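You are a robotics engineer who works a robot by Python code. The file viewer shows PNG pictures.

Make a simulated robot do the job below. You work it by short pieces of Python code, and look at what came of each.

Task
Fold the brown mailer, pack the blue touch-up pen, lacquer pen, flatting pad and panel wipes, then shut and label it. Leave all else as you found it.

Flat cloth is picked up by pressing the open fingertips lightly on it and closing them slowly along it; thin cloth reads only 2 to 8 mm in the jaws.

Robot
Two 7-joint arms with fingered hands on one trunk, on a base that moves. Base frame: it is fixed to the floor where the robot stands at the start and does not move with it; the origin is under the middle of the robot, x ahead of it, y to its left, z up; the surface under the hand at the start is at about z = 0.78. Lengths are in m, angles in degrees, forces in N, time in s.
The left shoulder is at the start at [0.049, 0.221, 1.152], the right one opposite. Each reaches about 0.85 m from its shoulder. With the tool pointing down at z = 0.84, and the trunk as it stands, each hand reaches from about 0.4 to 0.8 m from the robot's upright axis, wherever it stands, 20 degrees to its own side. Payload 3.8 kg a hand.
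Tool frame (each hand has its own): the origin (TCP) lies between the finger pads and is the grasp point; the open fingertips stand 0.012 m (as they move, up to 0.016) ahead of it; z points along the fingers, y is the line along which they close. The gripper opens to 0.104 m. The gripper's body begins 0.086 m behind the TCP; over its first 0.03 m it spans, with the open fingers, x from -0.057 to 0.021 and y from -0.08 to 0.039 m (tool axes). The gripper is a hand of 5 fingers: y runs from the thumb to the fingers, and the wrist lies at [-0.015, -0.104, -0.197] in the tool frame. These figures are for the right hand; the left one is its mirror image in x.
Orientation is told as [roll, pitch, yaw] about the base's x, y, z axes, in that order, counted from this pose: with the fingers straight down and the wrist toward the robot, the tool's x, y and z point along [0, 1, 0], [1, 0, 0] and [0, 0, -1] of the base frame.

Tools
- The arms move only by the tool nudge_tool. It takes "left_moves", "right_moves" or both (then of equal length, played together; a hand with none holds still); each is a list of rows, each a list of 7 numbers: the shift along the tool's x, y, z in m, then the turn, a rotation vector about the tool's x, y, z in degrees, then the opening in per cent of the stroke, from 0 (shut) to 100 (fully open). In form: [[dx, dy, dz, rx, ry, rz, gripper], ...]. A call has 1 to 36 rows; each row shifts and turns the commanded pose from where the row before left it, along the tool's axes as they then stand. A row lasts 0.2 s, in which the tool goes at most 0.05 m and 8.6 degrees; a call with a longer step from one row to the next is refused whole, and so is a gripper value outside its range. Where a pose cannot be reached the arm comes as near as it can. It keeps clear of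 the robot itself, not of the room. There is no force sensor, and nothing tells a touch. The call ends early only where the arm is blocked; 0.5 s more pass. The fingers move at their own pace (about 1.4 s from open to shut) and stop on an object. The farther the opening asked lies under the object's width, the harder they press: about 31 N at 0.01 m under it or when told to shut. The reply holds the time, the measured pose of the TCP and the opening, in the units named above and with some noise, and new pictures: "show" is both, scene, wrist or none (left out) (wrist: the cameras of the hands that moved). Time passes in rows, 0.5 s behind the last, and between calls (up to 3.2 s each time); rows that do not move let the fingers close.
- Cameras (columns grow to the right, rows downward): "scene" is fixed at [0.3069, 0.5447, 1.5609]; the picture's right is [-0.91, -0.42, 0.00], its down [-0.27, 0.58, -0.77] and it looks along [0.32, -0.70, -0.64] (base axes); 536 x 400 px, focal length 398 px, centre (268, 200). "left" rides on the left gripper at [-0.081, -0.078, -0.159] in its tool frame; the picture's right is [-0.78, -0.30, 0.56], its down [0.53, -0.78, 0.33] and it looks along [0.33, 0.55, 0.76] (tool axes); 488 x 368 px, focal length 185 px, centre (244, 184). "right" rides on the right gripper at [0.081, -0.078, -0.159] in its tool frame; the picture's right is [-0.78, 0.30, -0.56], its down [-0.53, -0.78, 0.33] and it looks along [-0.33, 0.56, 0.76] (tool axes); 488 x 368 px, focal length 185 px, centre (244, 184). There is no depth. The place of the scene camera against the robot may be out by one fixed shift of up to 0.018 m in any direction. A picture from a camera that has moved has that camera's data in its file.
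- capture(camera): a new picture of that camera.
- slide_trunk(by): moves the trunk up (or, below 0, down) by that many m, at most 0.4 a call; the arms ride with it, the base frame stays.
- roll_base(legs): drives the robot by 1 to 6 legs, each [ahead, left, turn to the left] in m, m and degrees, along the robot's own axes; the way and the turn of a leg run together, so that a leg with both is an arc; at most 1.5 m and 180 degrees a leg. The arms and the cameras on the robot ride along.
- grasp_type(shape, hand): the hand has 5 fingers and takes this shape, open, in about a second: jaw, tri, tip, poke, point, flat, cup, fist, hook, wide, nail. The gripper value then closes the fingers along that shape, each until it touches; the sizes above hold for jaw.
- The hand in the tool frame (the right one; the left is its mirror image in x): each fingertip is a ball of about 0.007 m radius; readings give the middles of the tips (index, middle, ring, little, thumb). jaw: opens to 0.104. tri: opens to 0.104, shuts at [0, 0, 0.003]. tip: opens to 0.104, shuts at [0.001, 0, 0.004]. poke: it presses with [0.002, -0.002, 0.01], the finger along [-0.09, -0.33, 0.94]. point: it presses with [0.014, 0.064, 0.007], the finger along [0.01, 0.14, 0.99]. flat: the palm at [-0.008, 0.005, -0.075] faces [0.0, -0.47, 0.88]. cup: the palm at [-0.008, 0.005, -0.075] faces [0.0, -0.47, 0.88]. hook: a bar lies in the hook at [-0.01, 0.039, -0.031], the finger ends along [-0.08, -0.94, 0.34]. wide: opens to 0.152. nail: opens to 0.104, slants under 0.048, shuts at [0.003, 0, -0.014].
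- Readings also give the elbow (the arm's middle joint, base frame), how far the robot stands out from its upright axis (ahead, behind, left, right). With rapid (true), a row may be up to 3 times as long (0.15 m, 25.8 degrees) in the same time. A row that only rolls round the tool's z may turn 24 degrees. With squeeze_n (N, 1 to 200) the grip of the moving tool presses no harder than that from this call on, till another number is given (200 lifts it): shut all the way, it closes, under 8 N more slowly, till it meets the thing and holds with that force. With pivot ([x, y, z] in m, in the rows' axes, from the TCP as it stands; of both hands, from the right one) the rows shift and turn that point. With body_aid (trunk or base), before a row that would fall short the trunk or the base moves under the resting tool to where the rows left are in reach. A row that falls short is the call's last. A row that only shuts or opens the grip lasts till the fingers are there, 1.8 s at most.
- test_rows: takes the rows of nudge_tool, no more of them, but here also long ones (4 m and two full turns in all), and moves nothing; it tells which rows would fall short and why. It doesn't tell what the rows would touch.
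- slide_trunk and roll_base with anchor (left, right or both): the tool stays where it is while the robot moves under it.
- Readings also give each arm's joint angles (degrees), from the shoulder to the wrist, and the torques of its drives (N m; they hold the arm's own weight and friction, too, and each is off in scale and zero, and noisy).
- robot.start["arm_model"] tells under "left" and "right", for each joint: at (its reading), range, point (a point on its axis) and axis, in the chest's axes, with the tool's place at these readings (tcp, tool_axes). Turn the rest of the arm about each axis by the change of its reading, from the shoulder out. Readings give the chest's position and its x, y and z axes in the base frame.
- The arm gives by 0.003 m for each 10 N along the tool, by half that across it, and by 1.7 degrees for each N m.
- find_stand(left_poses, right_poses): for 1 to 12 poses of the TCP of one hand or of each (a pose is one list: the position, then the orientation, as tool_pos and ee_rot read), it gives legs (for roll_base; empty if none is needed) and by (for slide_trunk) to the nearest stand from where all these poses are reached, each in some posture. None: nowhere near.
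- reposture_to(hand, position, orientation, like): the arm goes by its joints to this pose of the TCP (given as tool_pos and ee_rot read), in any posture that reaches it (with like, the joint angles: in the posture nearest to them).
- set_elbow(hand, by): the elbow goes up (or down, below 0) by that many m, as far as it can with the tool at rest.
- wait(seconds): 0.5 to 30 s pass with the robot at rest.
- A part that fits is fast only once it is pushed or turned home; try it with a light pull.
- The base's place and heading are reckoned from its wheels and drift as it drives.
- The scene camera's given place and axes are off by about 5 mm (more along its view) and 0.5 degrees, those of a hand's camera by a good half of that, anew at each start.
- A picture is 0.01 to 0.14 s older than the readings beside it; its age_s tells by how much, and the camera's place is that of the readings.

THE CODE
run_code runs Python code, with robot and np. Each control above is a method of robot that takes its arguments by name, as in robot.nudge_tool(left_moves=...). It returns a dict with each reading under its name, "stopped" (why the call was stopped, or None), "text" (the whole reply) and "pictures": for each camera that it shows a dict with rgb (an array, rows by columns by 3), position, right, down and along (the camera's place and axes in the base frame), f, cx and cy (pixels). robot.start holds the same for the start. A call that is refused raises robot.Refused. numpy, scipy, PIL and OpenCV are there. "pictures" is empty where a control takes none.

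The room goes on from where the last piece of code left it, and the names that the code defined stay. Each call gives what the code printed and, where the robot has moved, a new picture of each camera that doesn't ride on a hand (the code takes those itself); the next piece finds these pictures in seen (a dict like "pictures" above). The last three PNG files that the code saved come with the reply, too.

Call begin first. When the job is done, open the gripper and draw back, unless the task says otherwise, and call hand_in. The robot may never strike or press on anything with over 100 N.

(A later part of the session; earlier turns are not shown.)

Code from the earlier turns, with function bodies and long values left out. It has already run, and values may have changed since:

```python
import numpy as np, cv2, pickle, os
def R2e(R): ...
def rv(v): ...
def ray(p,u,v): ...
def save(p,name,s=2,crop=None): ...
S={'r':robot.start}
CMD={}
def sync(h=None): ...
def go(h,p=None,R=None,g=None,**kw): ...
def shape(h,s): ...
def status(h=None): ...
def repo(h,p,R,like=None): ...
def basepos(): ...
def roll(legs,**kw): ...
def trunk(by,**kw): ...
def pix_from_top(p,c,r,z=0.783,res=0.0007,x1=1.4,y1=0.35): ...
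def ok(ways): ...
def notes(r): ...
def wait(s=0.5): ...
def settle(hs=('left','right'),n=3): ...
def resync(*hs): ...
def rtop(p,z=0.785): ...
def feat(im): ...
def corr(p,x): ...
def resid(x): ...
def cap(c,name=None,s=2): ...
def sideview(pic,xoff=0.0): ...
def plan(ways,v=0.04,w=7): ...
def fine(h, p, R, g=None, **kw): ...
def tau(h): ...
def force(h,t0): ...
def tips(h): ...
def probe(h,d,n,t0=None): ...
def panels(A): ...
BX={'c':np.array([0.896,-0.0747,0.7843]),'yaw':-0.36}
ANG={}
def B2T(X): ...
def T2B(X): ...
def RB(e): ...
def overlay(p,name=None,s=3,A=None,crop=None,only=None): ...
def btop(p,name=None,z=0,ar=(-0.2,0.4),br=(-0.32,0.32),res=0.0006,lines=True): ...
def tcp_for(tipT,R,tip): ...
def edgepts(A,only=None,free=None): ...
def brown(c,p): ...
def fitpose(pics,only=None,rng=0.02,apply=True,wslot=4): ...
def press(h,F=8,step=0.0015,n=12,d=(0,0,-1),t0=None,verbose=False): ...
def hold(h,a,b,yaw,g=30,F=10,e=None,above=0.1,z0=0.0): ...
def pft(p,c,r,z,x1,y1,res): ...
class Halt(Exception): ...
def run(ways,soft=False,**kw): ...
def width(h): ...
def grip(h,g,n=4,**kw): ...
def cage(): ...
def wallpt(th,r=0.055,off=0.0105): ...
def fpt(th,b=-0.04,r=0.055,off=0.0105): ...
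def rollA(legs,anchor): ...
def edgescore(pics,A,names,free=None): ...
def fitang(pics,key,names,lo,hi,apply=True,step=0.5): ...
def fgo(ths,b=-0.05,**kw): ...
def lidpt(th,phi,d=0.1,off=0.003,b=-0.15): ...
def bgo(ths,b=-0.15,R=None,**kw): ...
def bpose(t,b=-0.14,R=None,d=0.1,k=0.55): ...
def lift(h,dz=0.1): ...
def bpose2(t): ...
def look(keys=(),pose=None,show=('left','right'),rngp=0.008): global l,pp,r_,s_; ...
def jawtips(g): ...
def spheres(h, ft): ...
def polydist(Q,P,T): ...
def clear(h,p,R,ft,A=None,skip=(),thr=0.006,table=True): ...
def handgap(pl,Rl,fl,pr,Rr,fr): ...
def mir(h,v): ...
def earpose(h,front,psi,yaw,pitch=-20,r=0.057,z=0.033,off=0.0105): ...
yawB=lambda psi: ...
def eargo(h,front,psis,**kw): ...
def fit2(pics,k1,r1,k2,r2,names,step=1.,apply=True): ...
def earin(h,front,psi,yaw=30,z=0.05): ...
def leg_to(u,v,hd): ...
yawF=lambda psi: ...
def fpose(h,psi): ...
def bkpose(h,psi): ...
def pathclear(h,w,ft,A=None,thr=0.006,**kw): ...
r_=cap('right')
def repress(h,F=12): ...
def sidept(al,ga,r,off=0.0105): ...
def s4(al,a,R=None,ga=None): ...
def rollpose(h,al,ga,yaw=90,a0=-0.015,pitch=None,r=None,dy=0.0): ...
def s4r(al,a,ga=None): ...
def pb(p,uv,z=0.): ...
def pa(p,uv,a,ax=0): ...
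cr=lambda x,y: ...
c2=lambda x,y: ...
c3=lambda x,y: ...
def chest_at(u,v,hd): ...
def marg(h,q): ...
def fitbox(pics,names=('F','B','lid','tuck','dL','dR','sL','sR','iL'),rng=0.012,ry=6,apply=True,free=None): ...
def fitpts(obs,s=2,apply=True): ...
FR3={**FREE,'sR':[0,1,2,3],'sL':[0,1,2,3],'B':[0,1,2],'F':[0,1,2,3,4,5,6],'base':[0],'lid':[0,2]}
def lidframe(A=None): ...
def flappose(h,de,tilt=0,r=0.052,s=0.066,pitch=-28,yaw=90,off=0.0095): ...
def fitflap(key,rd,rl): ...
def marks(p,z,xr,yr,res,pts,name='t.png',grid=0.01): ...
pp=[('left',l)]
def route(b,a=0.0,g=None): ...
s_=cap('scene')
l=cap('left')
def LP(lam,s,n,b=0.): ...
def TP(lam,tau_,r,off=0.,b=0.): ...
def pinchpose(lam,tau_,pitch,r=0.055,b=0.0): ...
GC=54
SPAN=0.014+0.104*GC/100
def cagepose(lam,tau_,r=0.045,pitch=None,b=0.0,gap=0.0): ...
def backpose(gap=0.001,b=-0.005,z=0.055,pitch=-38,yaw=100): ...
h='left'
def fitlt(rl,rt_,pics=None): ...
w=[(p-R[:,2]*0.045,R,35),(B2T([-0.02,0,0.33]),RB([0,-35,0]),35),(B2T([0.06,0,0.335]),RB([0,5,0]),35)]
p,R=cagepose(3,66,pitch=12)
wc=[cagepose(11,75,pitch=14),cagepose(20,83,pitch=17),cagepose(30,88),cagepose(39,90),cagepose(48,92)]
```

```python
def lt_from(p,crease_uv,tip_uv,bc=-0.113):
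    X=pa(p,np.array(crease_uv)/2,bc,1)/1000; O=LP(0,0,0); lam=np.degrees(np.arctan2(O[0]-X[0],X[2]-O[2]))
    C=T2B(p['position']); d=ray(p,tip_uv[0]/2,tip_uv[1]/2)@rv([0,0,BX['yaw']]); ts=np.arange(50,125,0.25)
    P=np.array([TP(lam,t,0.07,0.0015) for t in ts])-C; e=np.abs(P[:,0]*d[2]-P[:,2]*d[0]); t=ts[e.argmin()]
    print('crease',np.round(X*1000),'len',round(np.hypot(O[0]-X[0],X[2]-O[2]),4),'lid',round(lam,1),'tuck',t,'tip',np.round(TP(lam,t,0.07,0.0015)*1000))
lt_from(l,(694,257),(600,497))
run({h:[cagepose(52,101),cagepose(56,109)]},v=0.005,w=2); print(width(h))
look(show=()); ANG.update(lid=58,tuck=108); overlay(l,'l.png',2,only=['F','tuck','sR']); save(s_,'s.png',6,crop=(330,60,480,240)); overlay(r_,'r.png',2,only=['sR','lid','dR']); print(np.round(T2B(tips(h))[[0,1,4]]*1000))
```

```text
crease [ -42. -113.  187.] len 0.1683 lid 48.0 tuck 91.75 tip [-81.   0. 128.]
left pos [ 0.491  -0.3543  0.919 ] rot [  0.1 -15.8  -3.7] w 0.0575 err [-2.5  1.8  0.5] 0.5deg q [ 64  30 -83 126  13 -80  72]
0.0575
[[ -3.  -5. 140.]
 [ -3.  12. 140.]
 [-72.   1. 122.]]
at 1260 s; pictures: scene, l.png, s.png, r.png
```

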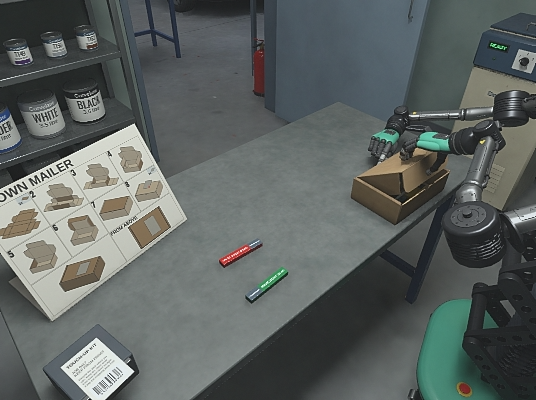

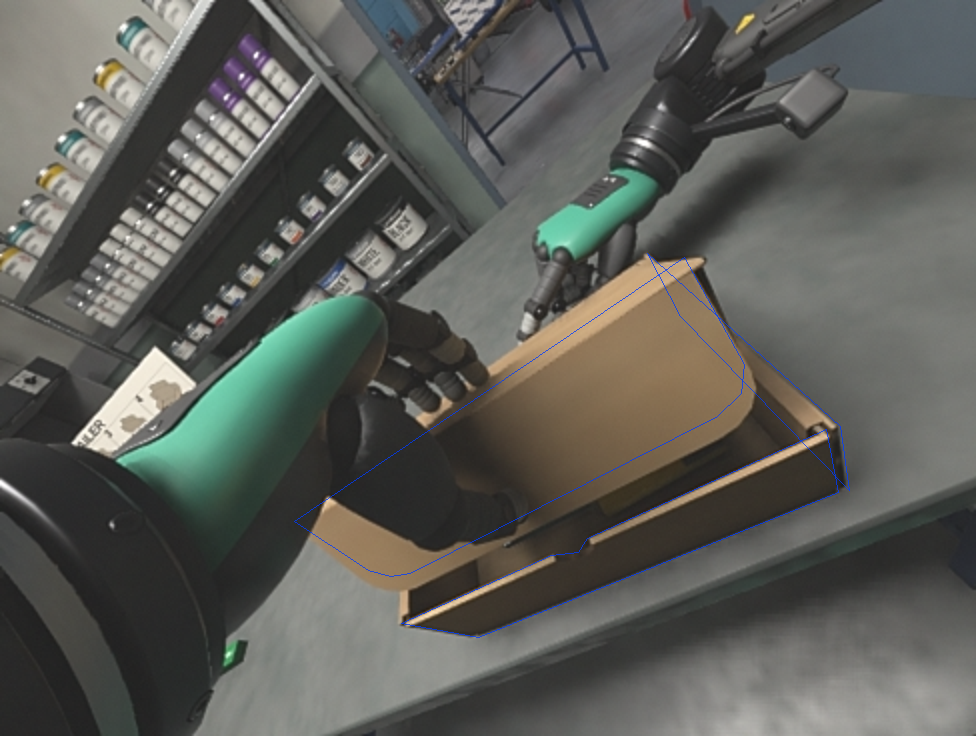

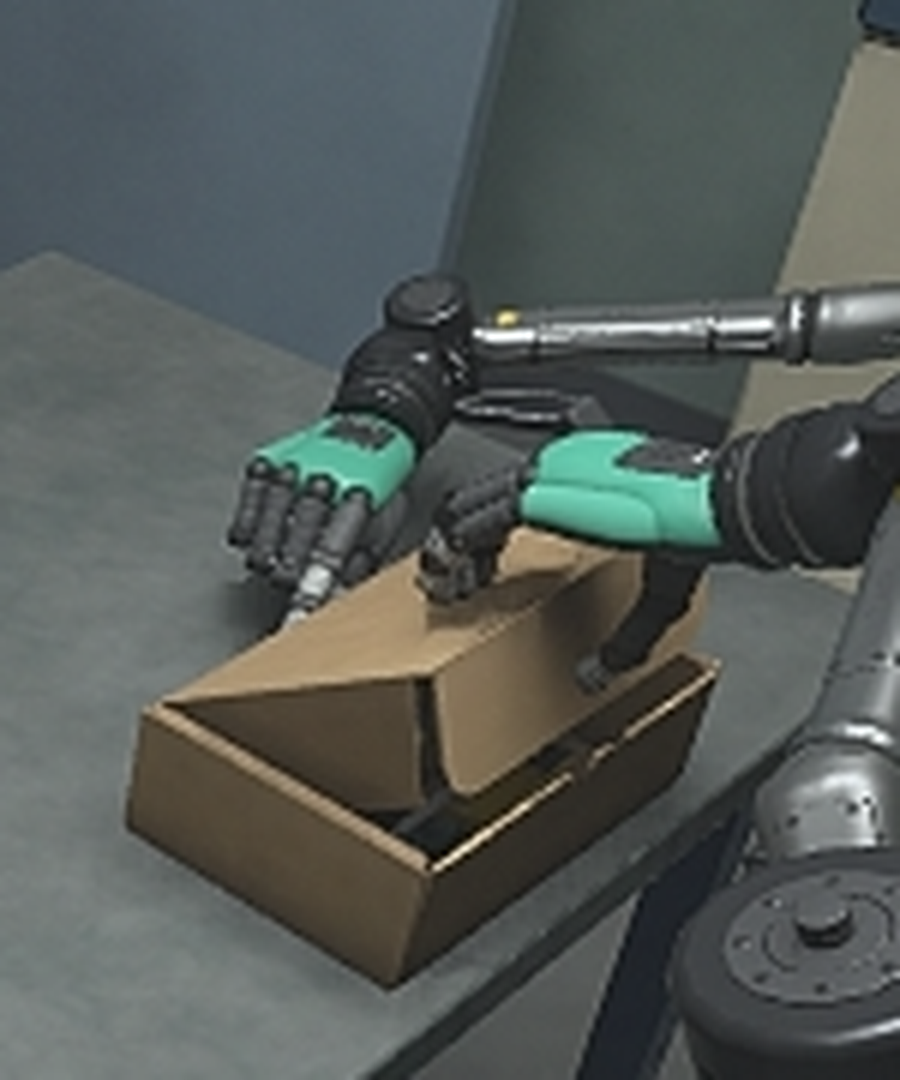

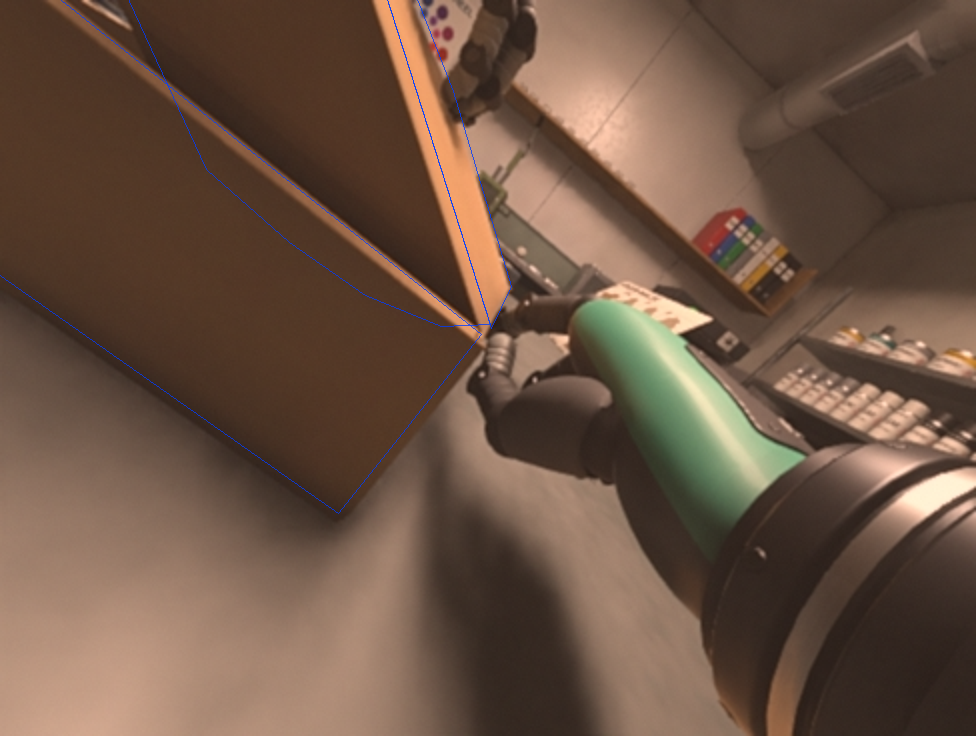

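```python
fitpts([(l,(556,555),[-.0825,.011,.0735]),(l,(591,541),[-.0825,-.011,.0735]),(l,(403,622),[-.0825,.122,.0735]),(l,(826,428),[-.0825,-.122,.0735]),(r_,(340,519),[.082,-.128,-.003])])
def tipfrom(p,tip_uv,lam):
    C=T2B(p['position']); d=ray(p,tip_uv[0]/2,tip_uv[1]/2)@rv([0,0,BX['yaw']]); ts=np.arange(50,125,0.25)
    P=np.array([TP(lam,t,0.07,0.0015) for t in ts])-C; e=np.abs(P[:,0]*d[2]-P[:,2]*d[0]); t=ts[e.argmin()]
    X=TP(lam,t,0.07,0.0015); O=LP(0,0,0); print(lam,'tuck',t,'tip',np.round(X*1000,1),'radius',round(np.hypot(X[0]-O[0],X[2]-O[2])*1000,1))
for lam in [55,56,57,58]: tipfrom(l,(600,498),lam)
print('wall inner',pa(l,(310,263),0.0735,2),'thumb',np.round(T2B(tips(h))[4]*1000))
save(l,'l.png',6,crop=(230,190,430,310))
```

```text
[1.4 0.4 0.5] [-1.2  0.8 -0.5 -0.7  0.6  2.1 -0.4  1.  -0.2  2.5] {'c': array([ 0.5303, -0.3577,  0.7843]), 'yaw': np.float64(-2.8137085867589944)}
55 tuck 97.0 tip [-81.1   0.  104. ] radius 166.3
56 tuck 99.5 tip [-78.9   0.   99.8] radius 163.3
57 tuck 101.5 tip [-77.1   0.   96. ] radius 161.0
58 tuck 103.5 tip [-75.1   0.   92.3] radius 158.6
wall inner [-82.7 -27.9  73.5] thumb [-74.   1. 122.]
at 1260 s; pictures: l.png
```

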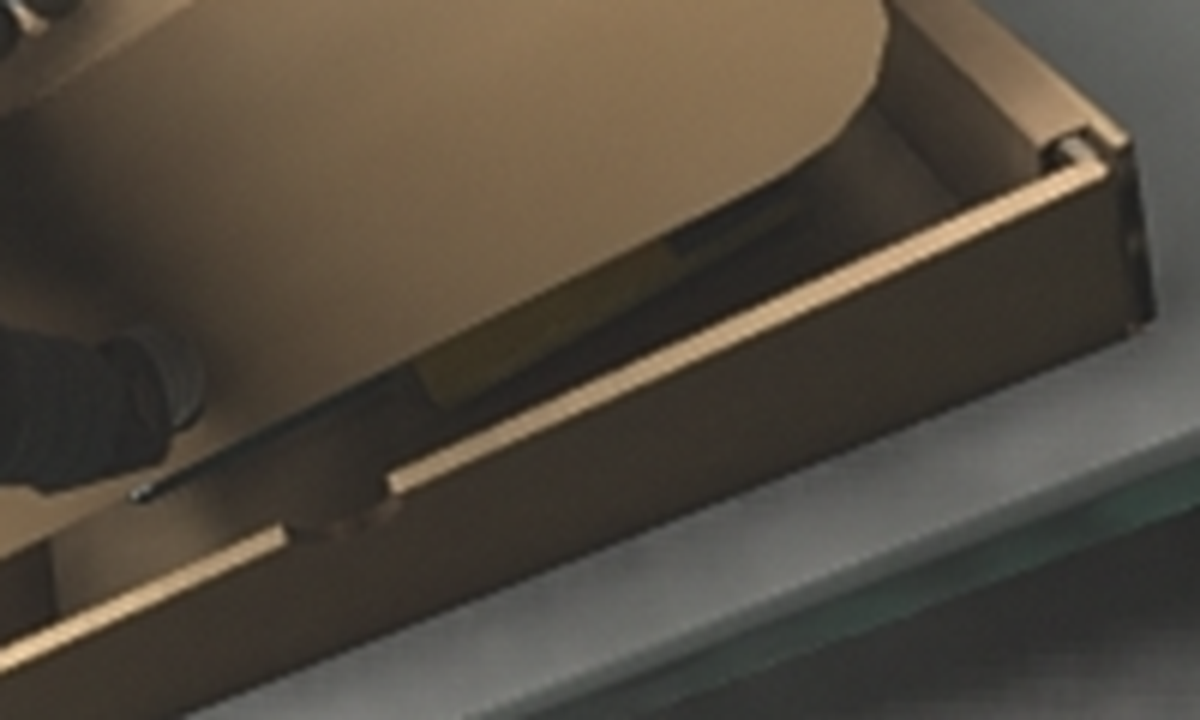

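```python
run({h:[cagepose(57,115),cagepose(61,116)]},v=0.004,w=2); print(width(h),np.round(T2B(tips(h))[[0,1,4]]*1000))
look(show=()); save(l,'l.png',5,crop=(180,170,440,330)); save(s_,'s.png',8,crop=(340,110,470,235))
ANG.update(lid=63); overlay(r_,'r.png',2,only=['sR','lid','dR'])
```

```text
left pos [ 0.4933 -0.3548  0.905 ] rot [ -0.3 -19.3  -3.1] w 0.0564 err [-2.5  1.2 -0.5] 0.6deg q [ 62  31 -85 126   5 -78  74]
0.0564 [[ -3.  -6. 128.]
 [ -3.  11. 129.]
 [-69.   2. 107.]]
at 1261 s; pictures: scene, l.png, s.png, r.png
```

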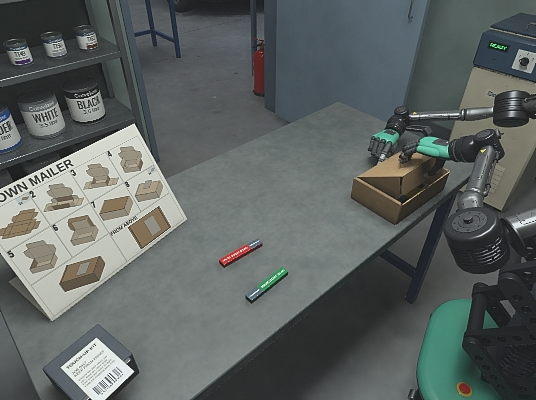

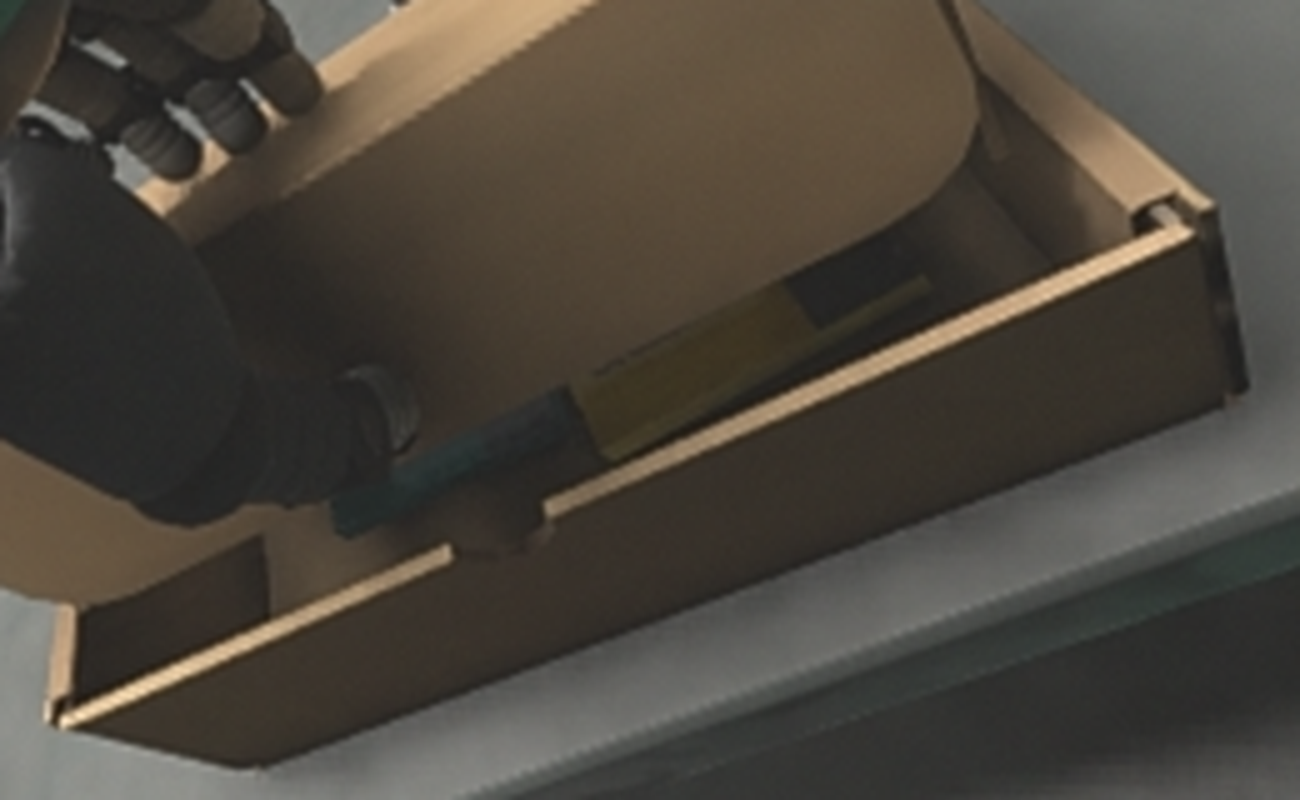

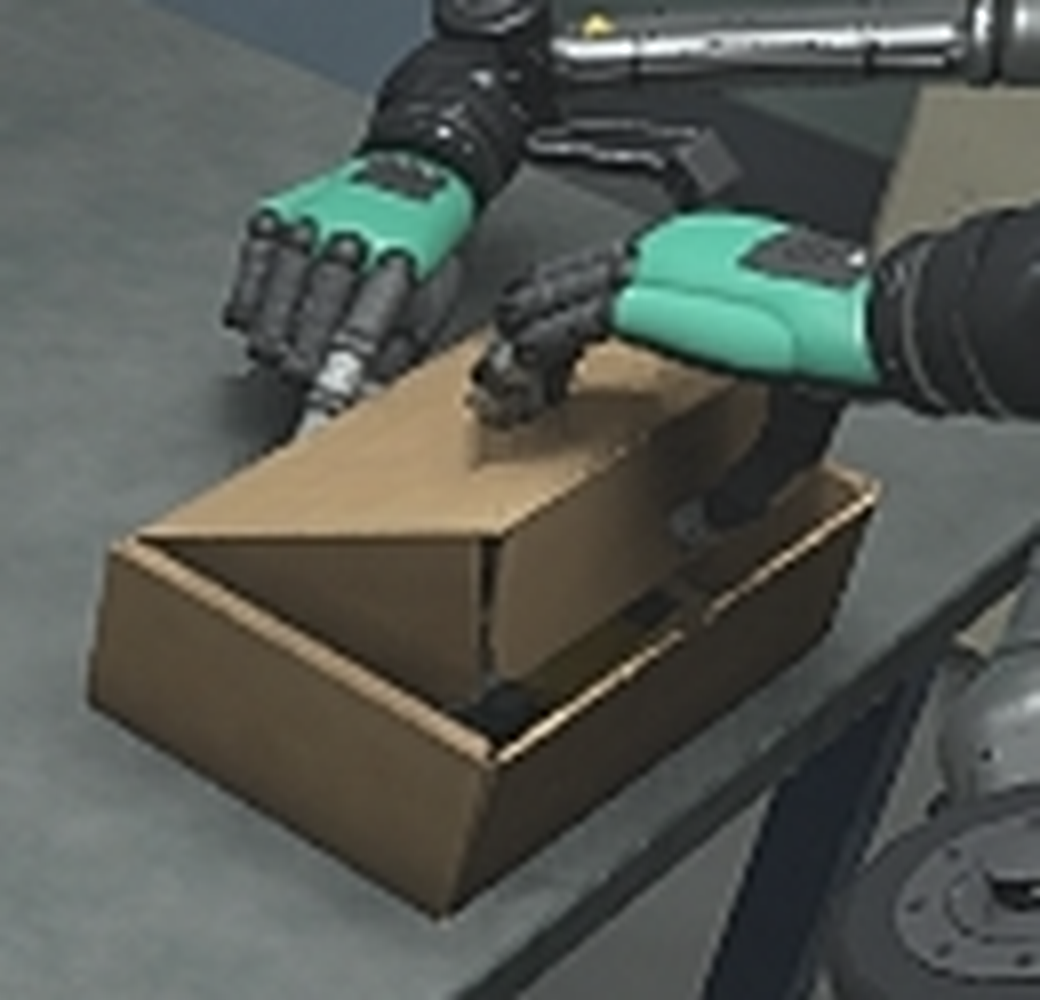

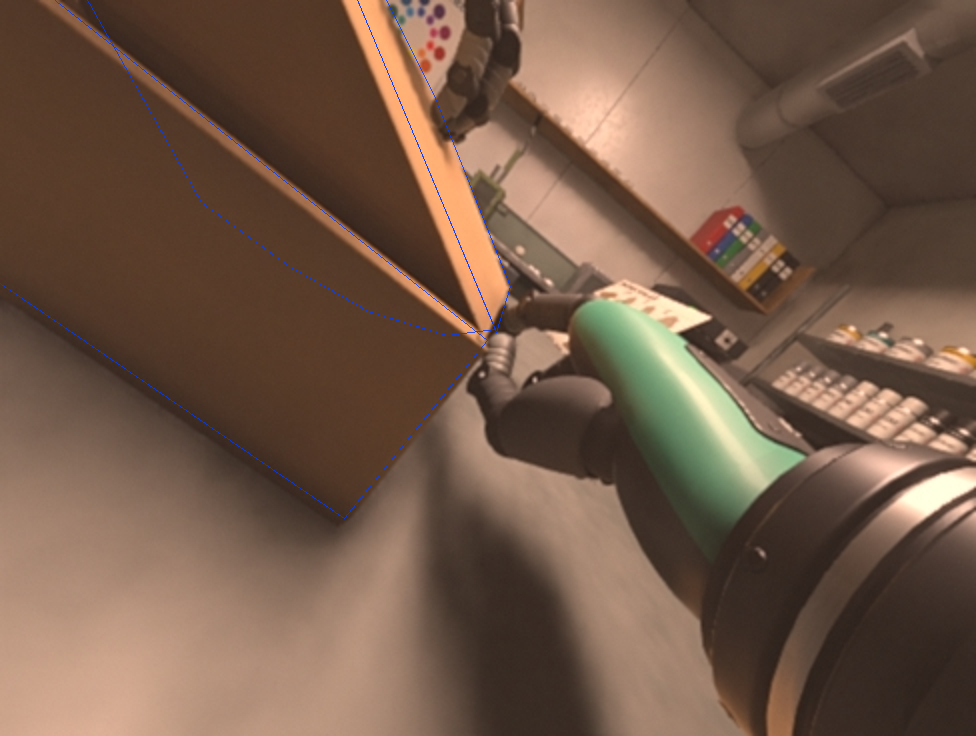

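```python
run({h:[cagepose(65,115),cagepose(69,114)]},v=0.004,w=2); print(width(h),np.round(T2B(tips(h))[[0,1,4]]*1000))
save(cap('scene'),'a.png',8,crop=(340,110,470,235))
p,R=CMD[h]; Fp=T2B(p+R@np.array([0,SPAN/2,0.003])); O=LP(0,0,0); sF=np.hypot(Fp[0]-O[0],Fp[2]-O[2]); print(Fp,sF,R2e(R))
def presspose(lam,s,g,pitch,b=0.0,dn=0.0):
    R=RB([0,pitch,0]); return tcp_for(B2T(LP(lam,s,-0.0085+dn,b)),R,[0,(0.014+0.104*g/100)/2,0.003]),R,g
pi0=R2e(R)[1]
run({h:[presspose(69.5+k*0.4,0.098,GC+5*k,pi0+1.5*k) for k in range(1,7)]},v=0.02); wait(0.5)
print(width(h),np.round(T2B(tips(h))[[0,1,4]]*1000))
look(show=()); save(l,'l.png',4,crop=(160,140,460,340)); save(s_,'s.png',8,crop=(340,110,470,235))
```

```text
left pos [ 0.4875 -0.3548  0.8875] rot [ -0.1 -27.8  -3.2] w 0.0558 err [-1.2  0.9 -1.7] 0.6deg q [ 57  33 -90 126 -12 -74  80]
0.0558 [[ -9.  -5. 117.]
 [-10.  11. 116.]
 [-72.   1.  85.]]
[-0.0093 -0.      0.1188] 0.10192216760575237 [  0.     -28.1451  -2.8137]
left pos [ 0.4727 -0.3537  0.8834] rot [ -0.1 -19.1  -3.1] w 0.089 err [-0.7  1.2 -0.1] 0.3deg q [ 59  33 -88 127   0 -78  76]
0.0882 [[  -8.   -5.  112.]
 [  -8.   12.  112.]
 [-105.    1.   80.]]
at 1265 s; pictures: scene, a.png, l.png, s.png
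```

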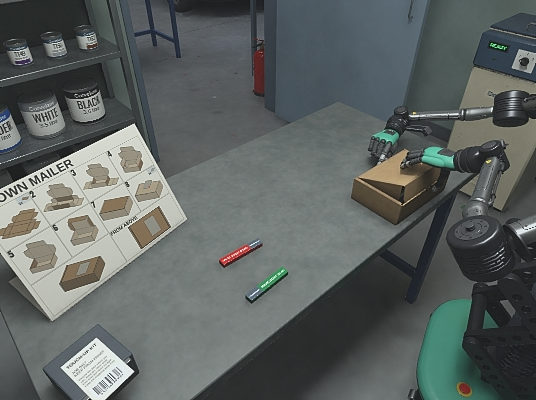

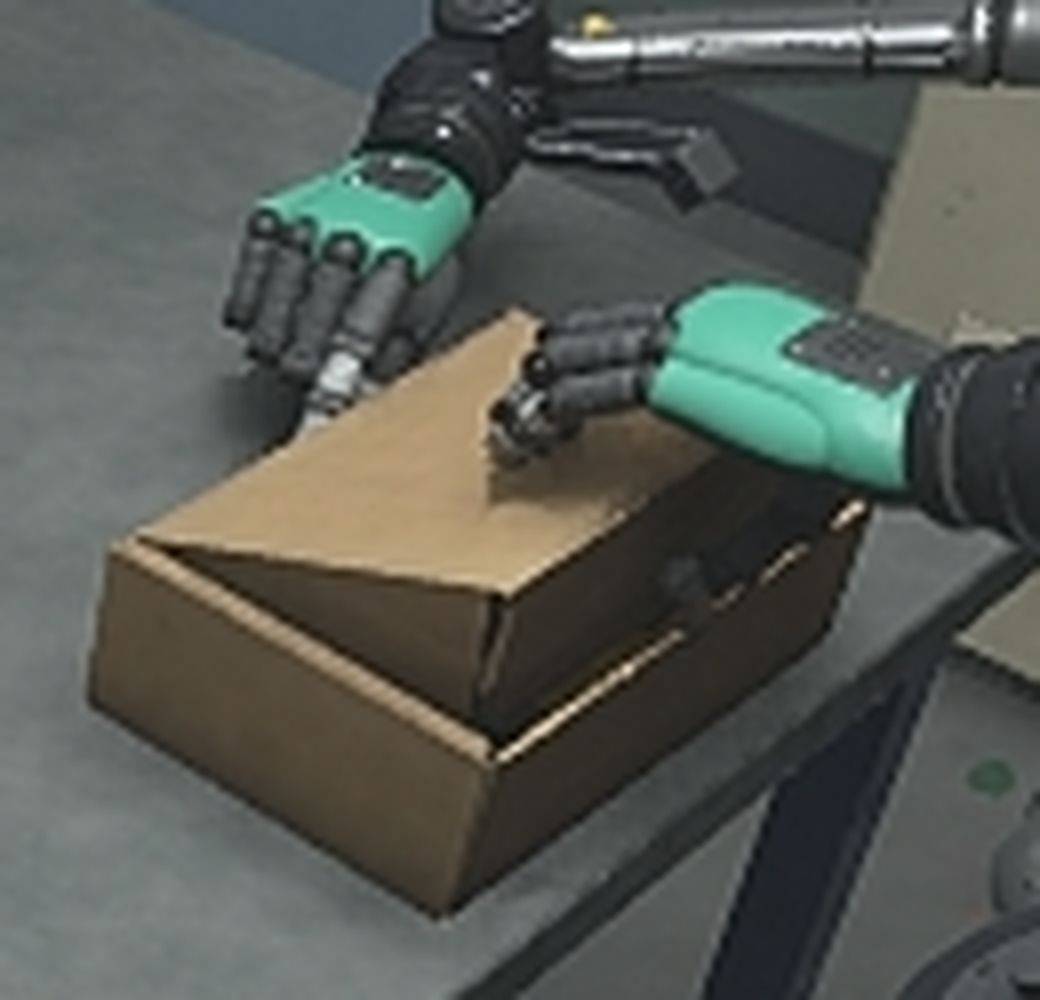

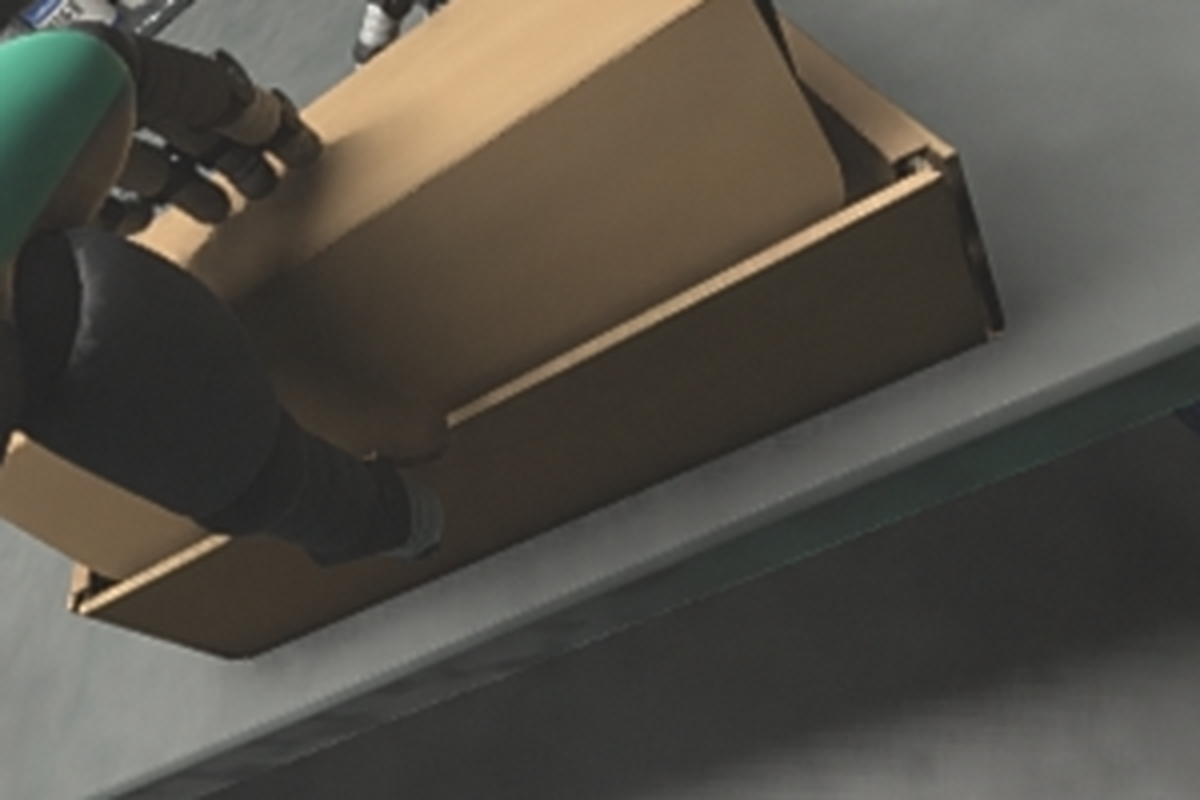

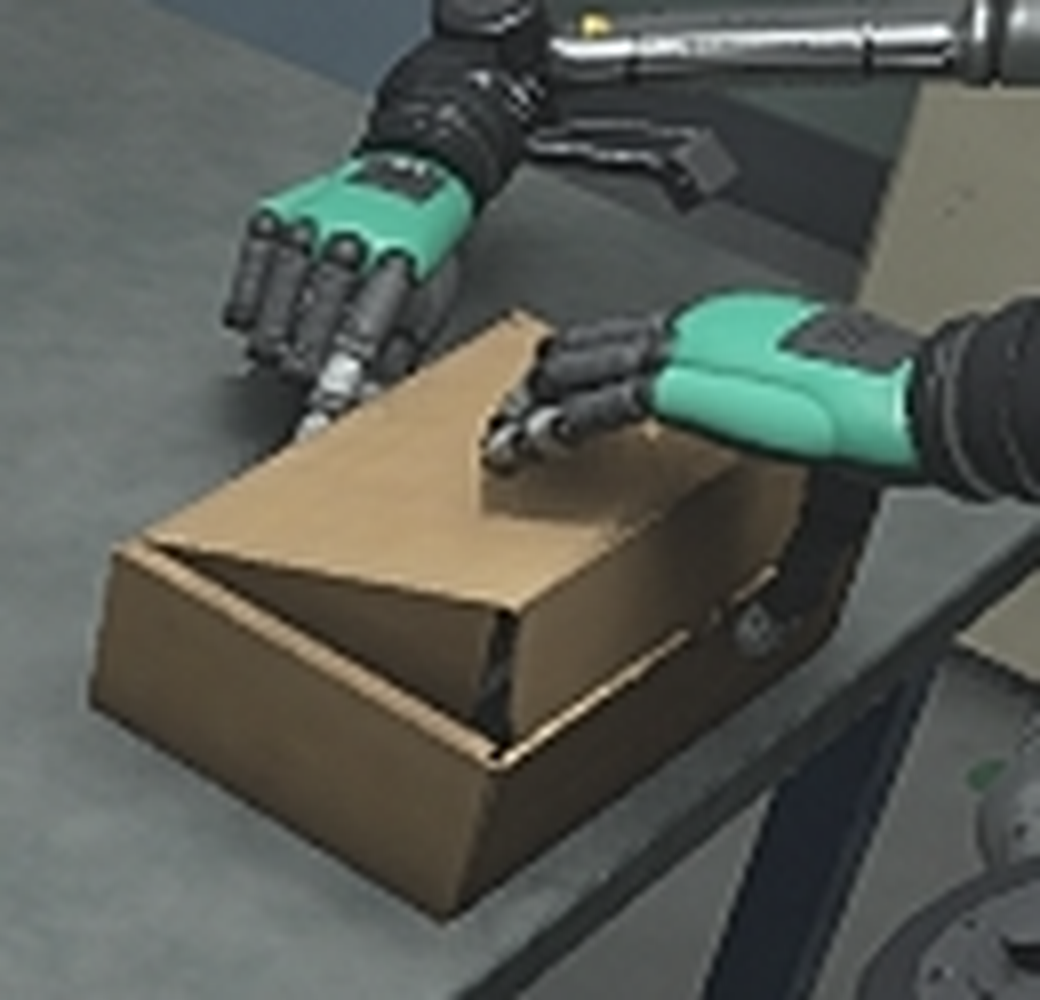

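```python
t0=tau(h)
w=[presspose(78,0.104,84,-17),presspose(84,0.11,84,-15),presspose(88,0.114,84,-14)]
for x in w: print(clear(h,x[0],x[1],jawtips(84),{**ANG,'lid':92,'tuck':90},thr=0.004))
run({h:w},v=0.004,w=2); print(force(h,t0),np.round(T2B(tips(h))[[0,1,4]]*1000))
save(cap('scene'),'a.png',8,crop=(340,110,470,235))
go(h,*presspose(90.5,0.114,84,-14),v=0.002); wait(0.5); print(force(h,t0),np.round(T2B(tips(h))[[0,1,4]]*1000))
look(show=()); save(l,'l.png',3,crop=(130,110,488,340)); save(s_,'s.png',8,crop=(340,110,470,235))
```

```text
[]
[]
['lid-t0:1', 'lid-t1:-0', 'lid-t2:4']
left pos [ 0.4485 -0.3534  0.8616] rot [ -0.2 -14.1  -3.1] w 0.0882 err [-0.8  0.3 -0.3] 0.4deg q [ 58  34 -89 129   4 -79  77]
[-0.1099  0.8168 -1.641 ] [[ -32.   -6.   86.]
 [ -32.   11.   85.]
 [-131.    0.   62.]]
left pos [ 0.4477 -0.3533  0.8553] rot [ -0.3 -14.   -3.2] w 0.0883 err [-1.2  0.4 -1.7] 0.5deg q [ 58  34 -90 128   3 -78  77]
[ 0.3695  0.4001 -1.1952] [[ -33.   -5.   79.]
 [ -33.   11.   79.]
 [-132.    1.   56.]]
at 1269 s; pictures: scene, a.png, l.png, s.png
```

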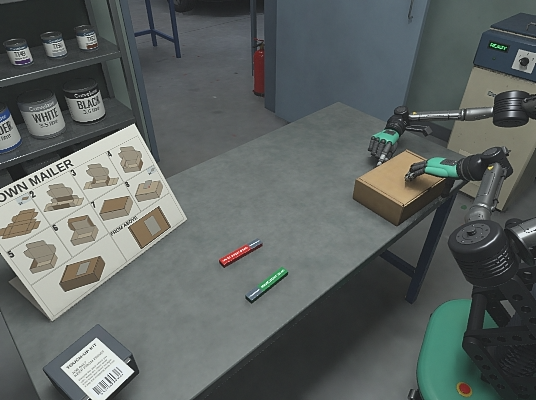

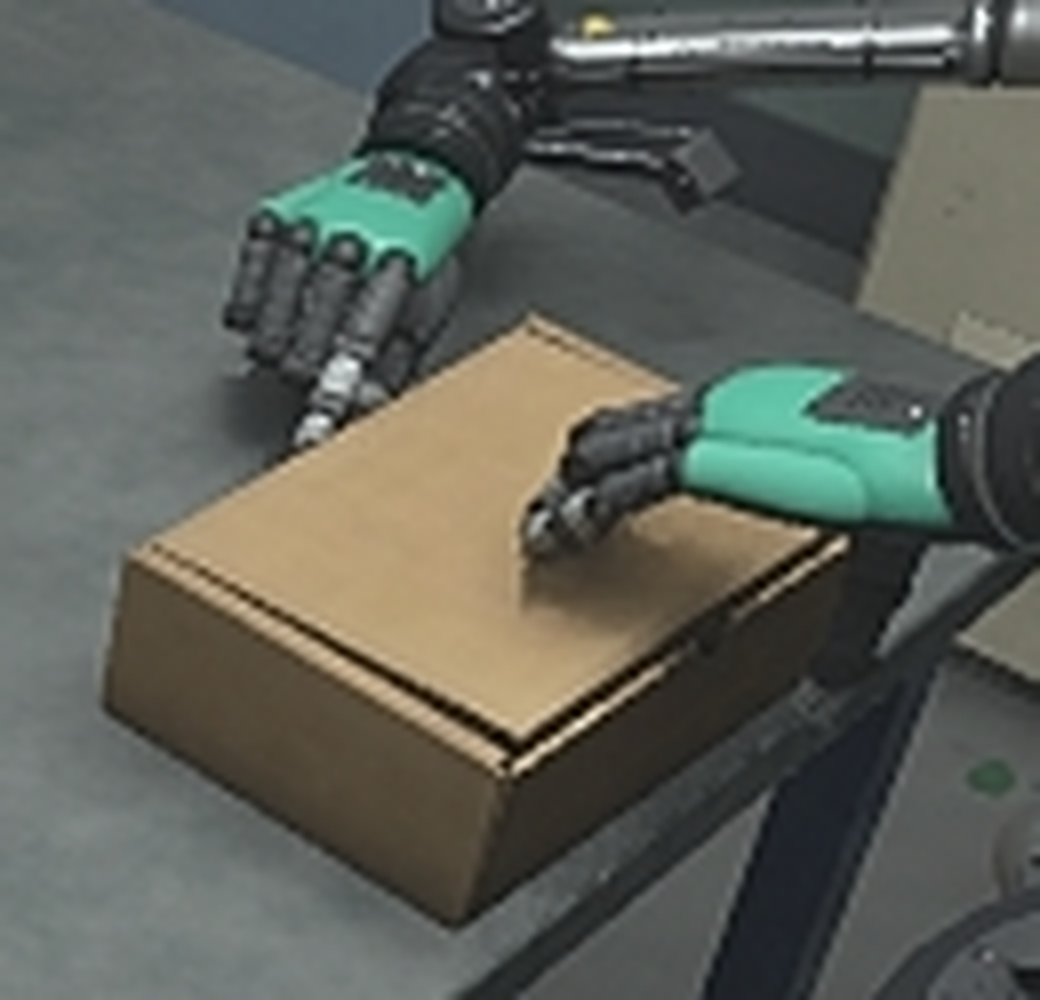

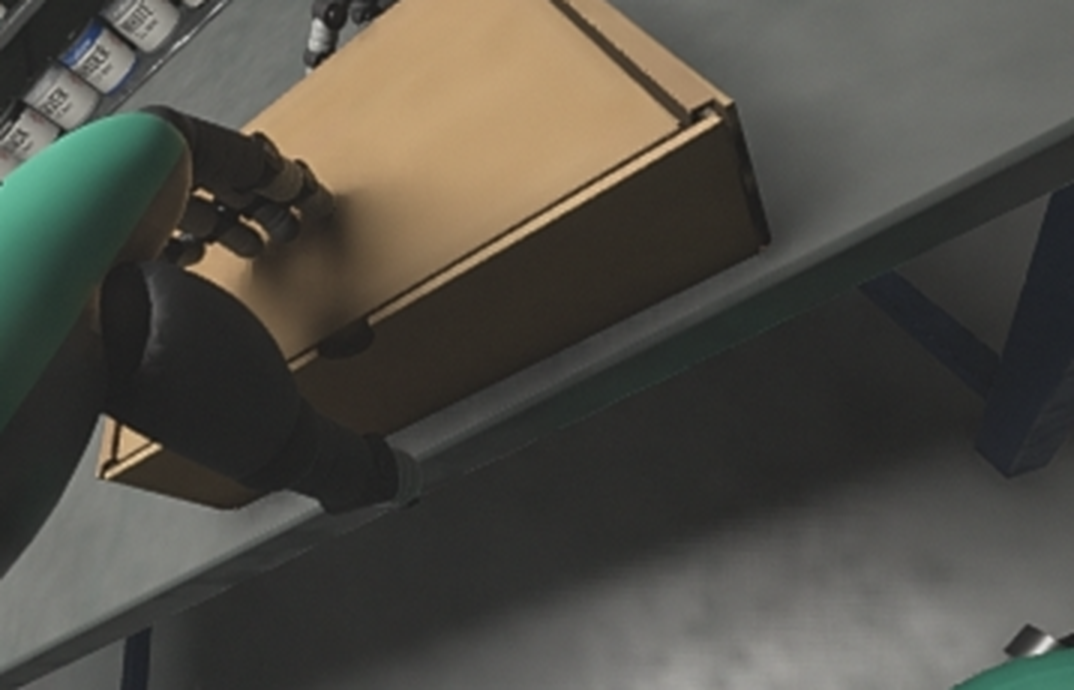

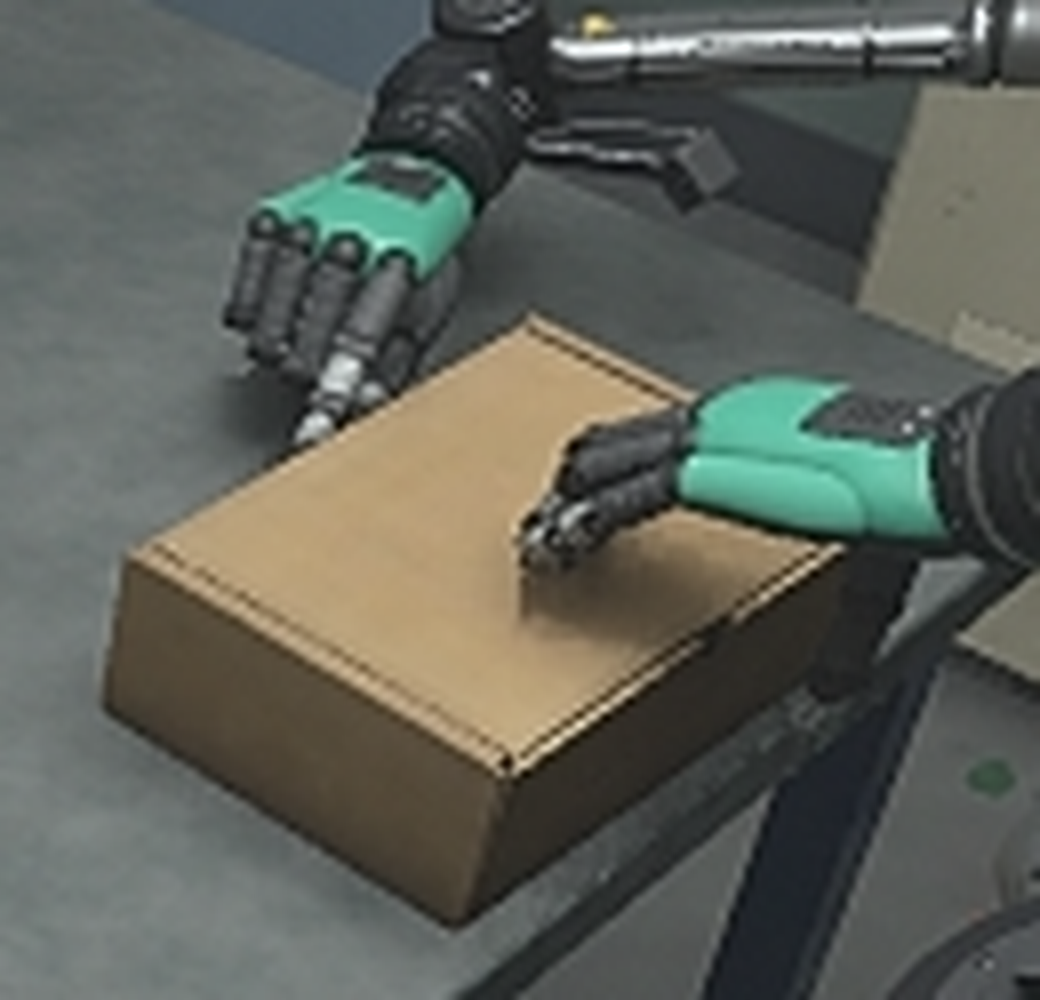

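```python
press(h,4,0.001,n=5,verbose=True); print(np.round(T2B(tips(h))[[0,1,4]]*1000))
wait(2); save(cap('left'),'a.png',3,crop=(130,110,488,340))
go(h,CMD[h][0]+[0,0,0.014],v=0.002,quiet=True); wait(1); print(np.round(T2B(tips(h))[[0,1,4]]*1000))
look(show=()); save(l,'l.png',3,crop=(130,110,488,340)); save(s_,'s.png',8,crop=(340,110,470,235))
```

```text
[ 0.4489 -0.3537  0.856 ] [ 0.2 -0.2 -0.1]
[ 0.4489 -0.3537  0.855 ] [-0.3 -0.5  1. ]
[ 0.4489 -0.3537  0.854 ] [-0.4 -0.   0.9]
[ 0.4489 -0.3537  0.853 ] [ 1.5 -1.2 -3.4]
[ 0.4489 -0.3537  0.852 ] [ 0.7 -1.2 -2.8]
left pressed cmd [ 0.4489 -0.3537  0.852 ] meas [ 0.4481 -0.3514  0.8533] F [ 0.7 -1.2 -2.8] steps 5
[[ -32.   -4.   77.]
 [ -32.   14.   77.]
 [-131.    2.   53.]]
[[ -32.   -5.   89.]
 [ -32.   12.   89.]
 [-131.    1.   66.]]
at 1276 s; pictures: scene, a.png, l.png, s.png
```

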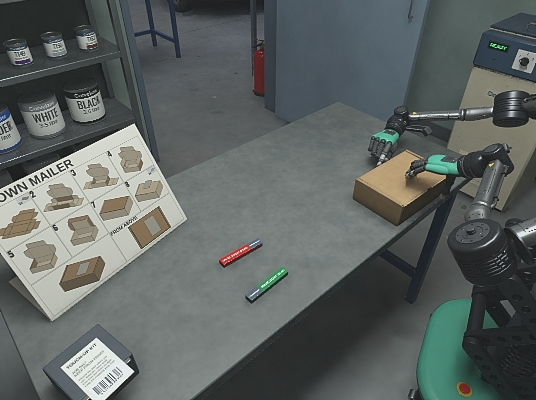

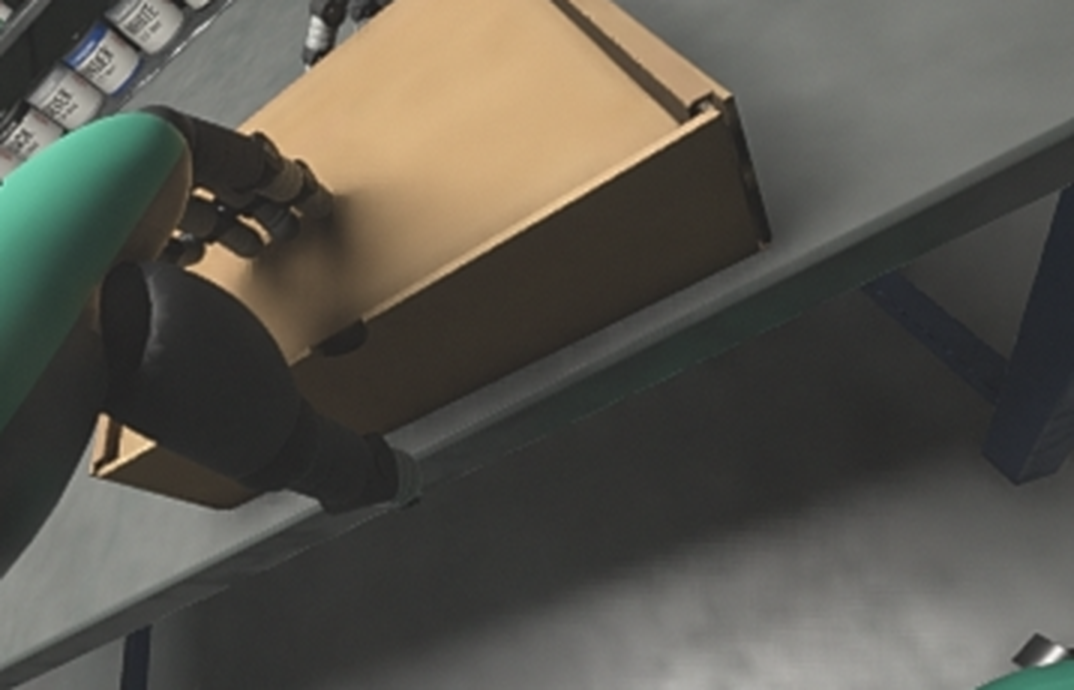

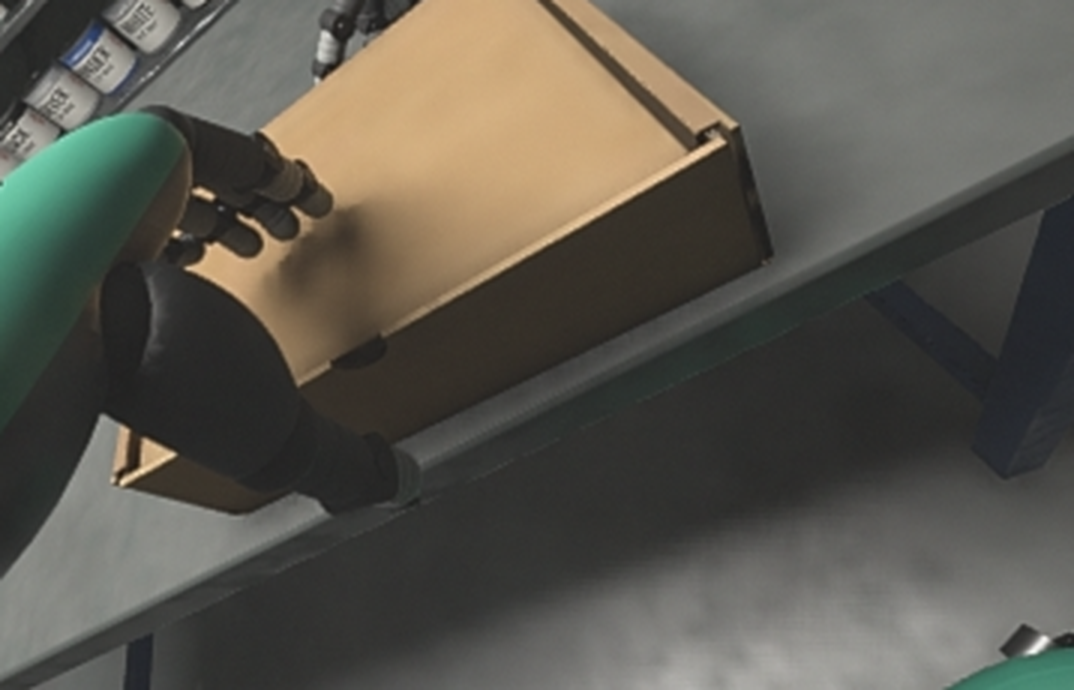

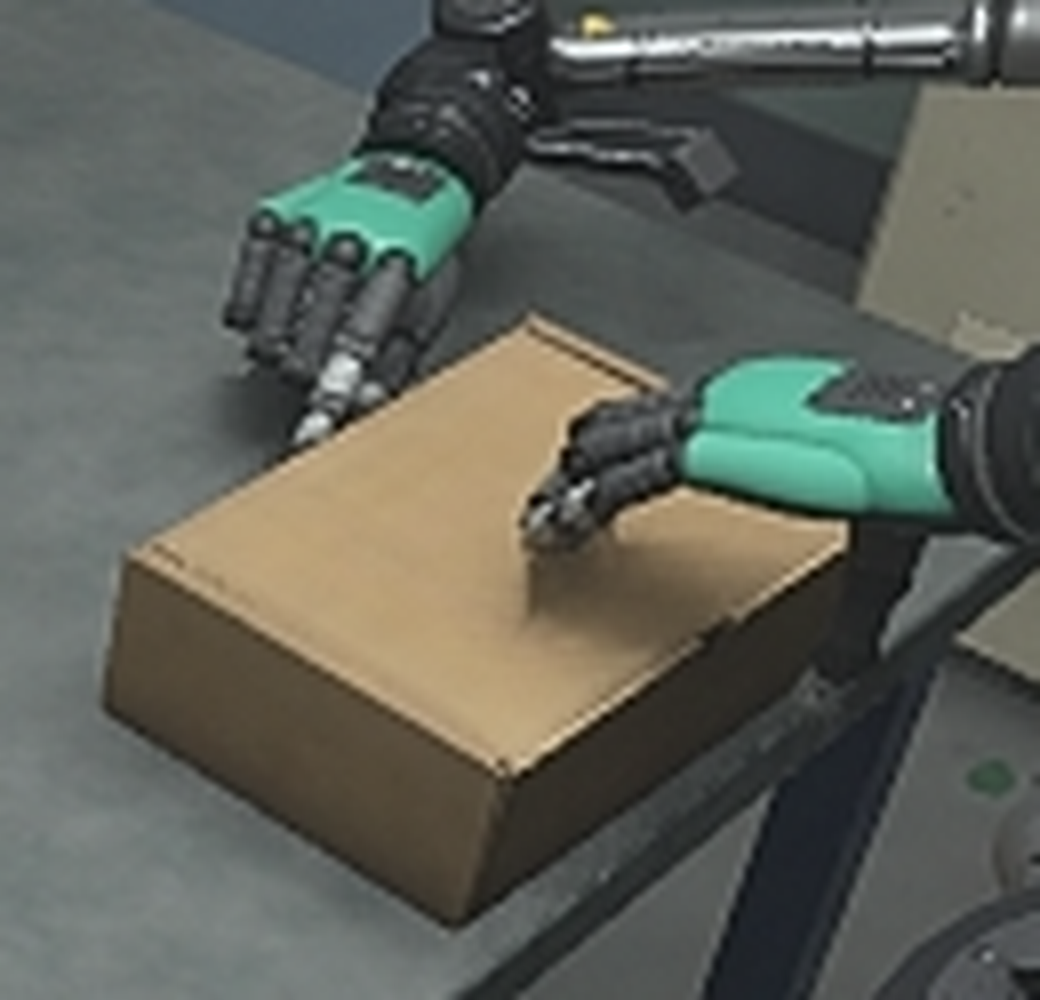

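```python
ANG.update(B=89,lid=92,tuck=90,dL=91,dR=91)
go(h,CMD[h][0]+[0,0,0.07],quiet=True)
p,R=CMD['right']
w=[(p+[0.012,-0.03,0.01],R,None),(p+[0.0,-0.14,0.08],R,None),(np.array([0.50,-0.75,1.0]),RB([0,-28,100]),None)]
if ok({'right':w}): run({'right':w})
shape('right','jaw'); wait(1); sync('right')
w=[(B2T([0.0,0.12,0.17]),RB([0,0,-10]),84)]
if ok({h:w}): run({h:w})
wait(5)
look(show=()); save(l,'l.png',2); btop(l,'t.png',z=0.0745,ar=(-0.12,0.12),br=(-0.16,0.16),res=0.0003,lines=False); save(s_,'s.png',8,crop=(340,110,470,235))
```

```text
right pos [ 0.4966 -0.7492  0.9992] rot [ -0.2 -28.5  96.9] w 0.0959 err [-3.4  0.8 -0.8] 0.7deg q [ 13 117 -47  92   6  85  53]
left pos [ 0.5361 -0.2371  0.9515] rot [ -0.4  -0.2 -12.9] w 0.0886 err [-0.   0.8 -2.8] 0.5deg q [ 73  42 -70 112  54 -69  38]
at 1289 s; pictures: scene, l.png, t.png, s.png
```

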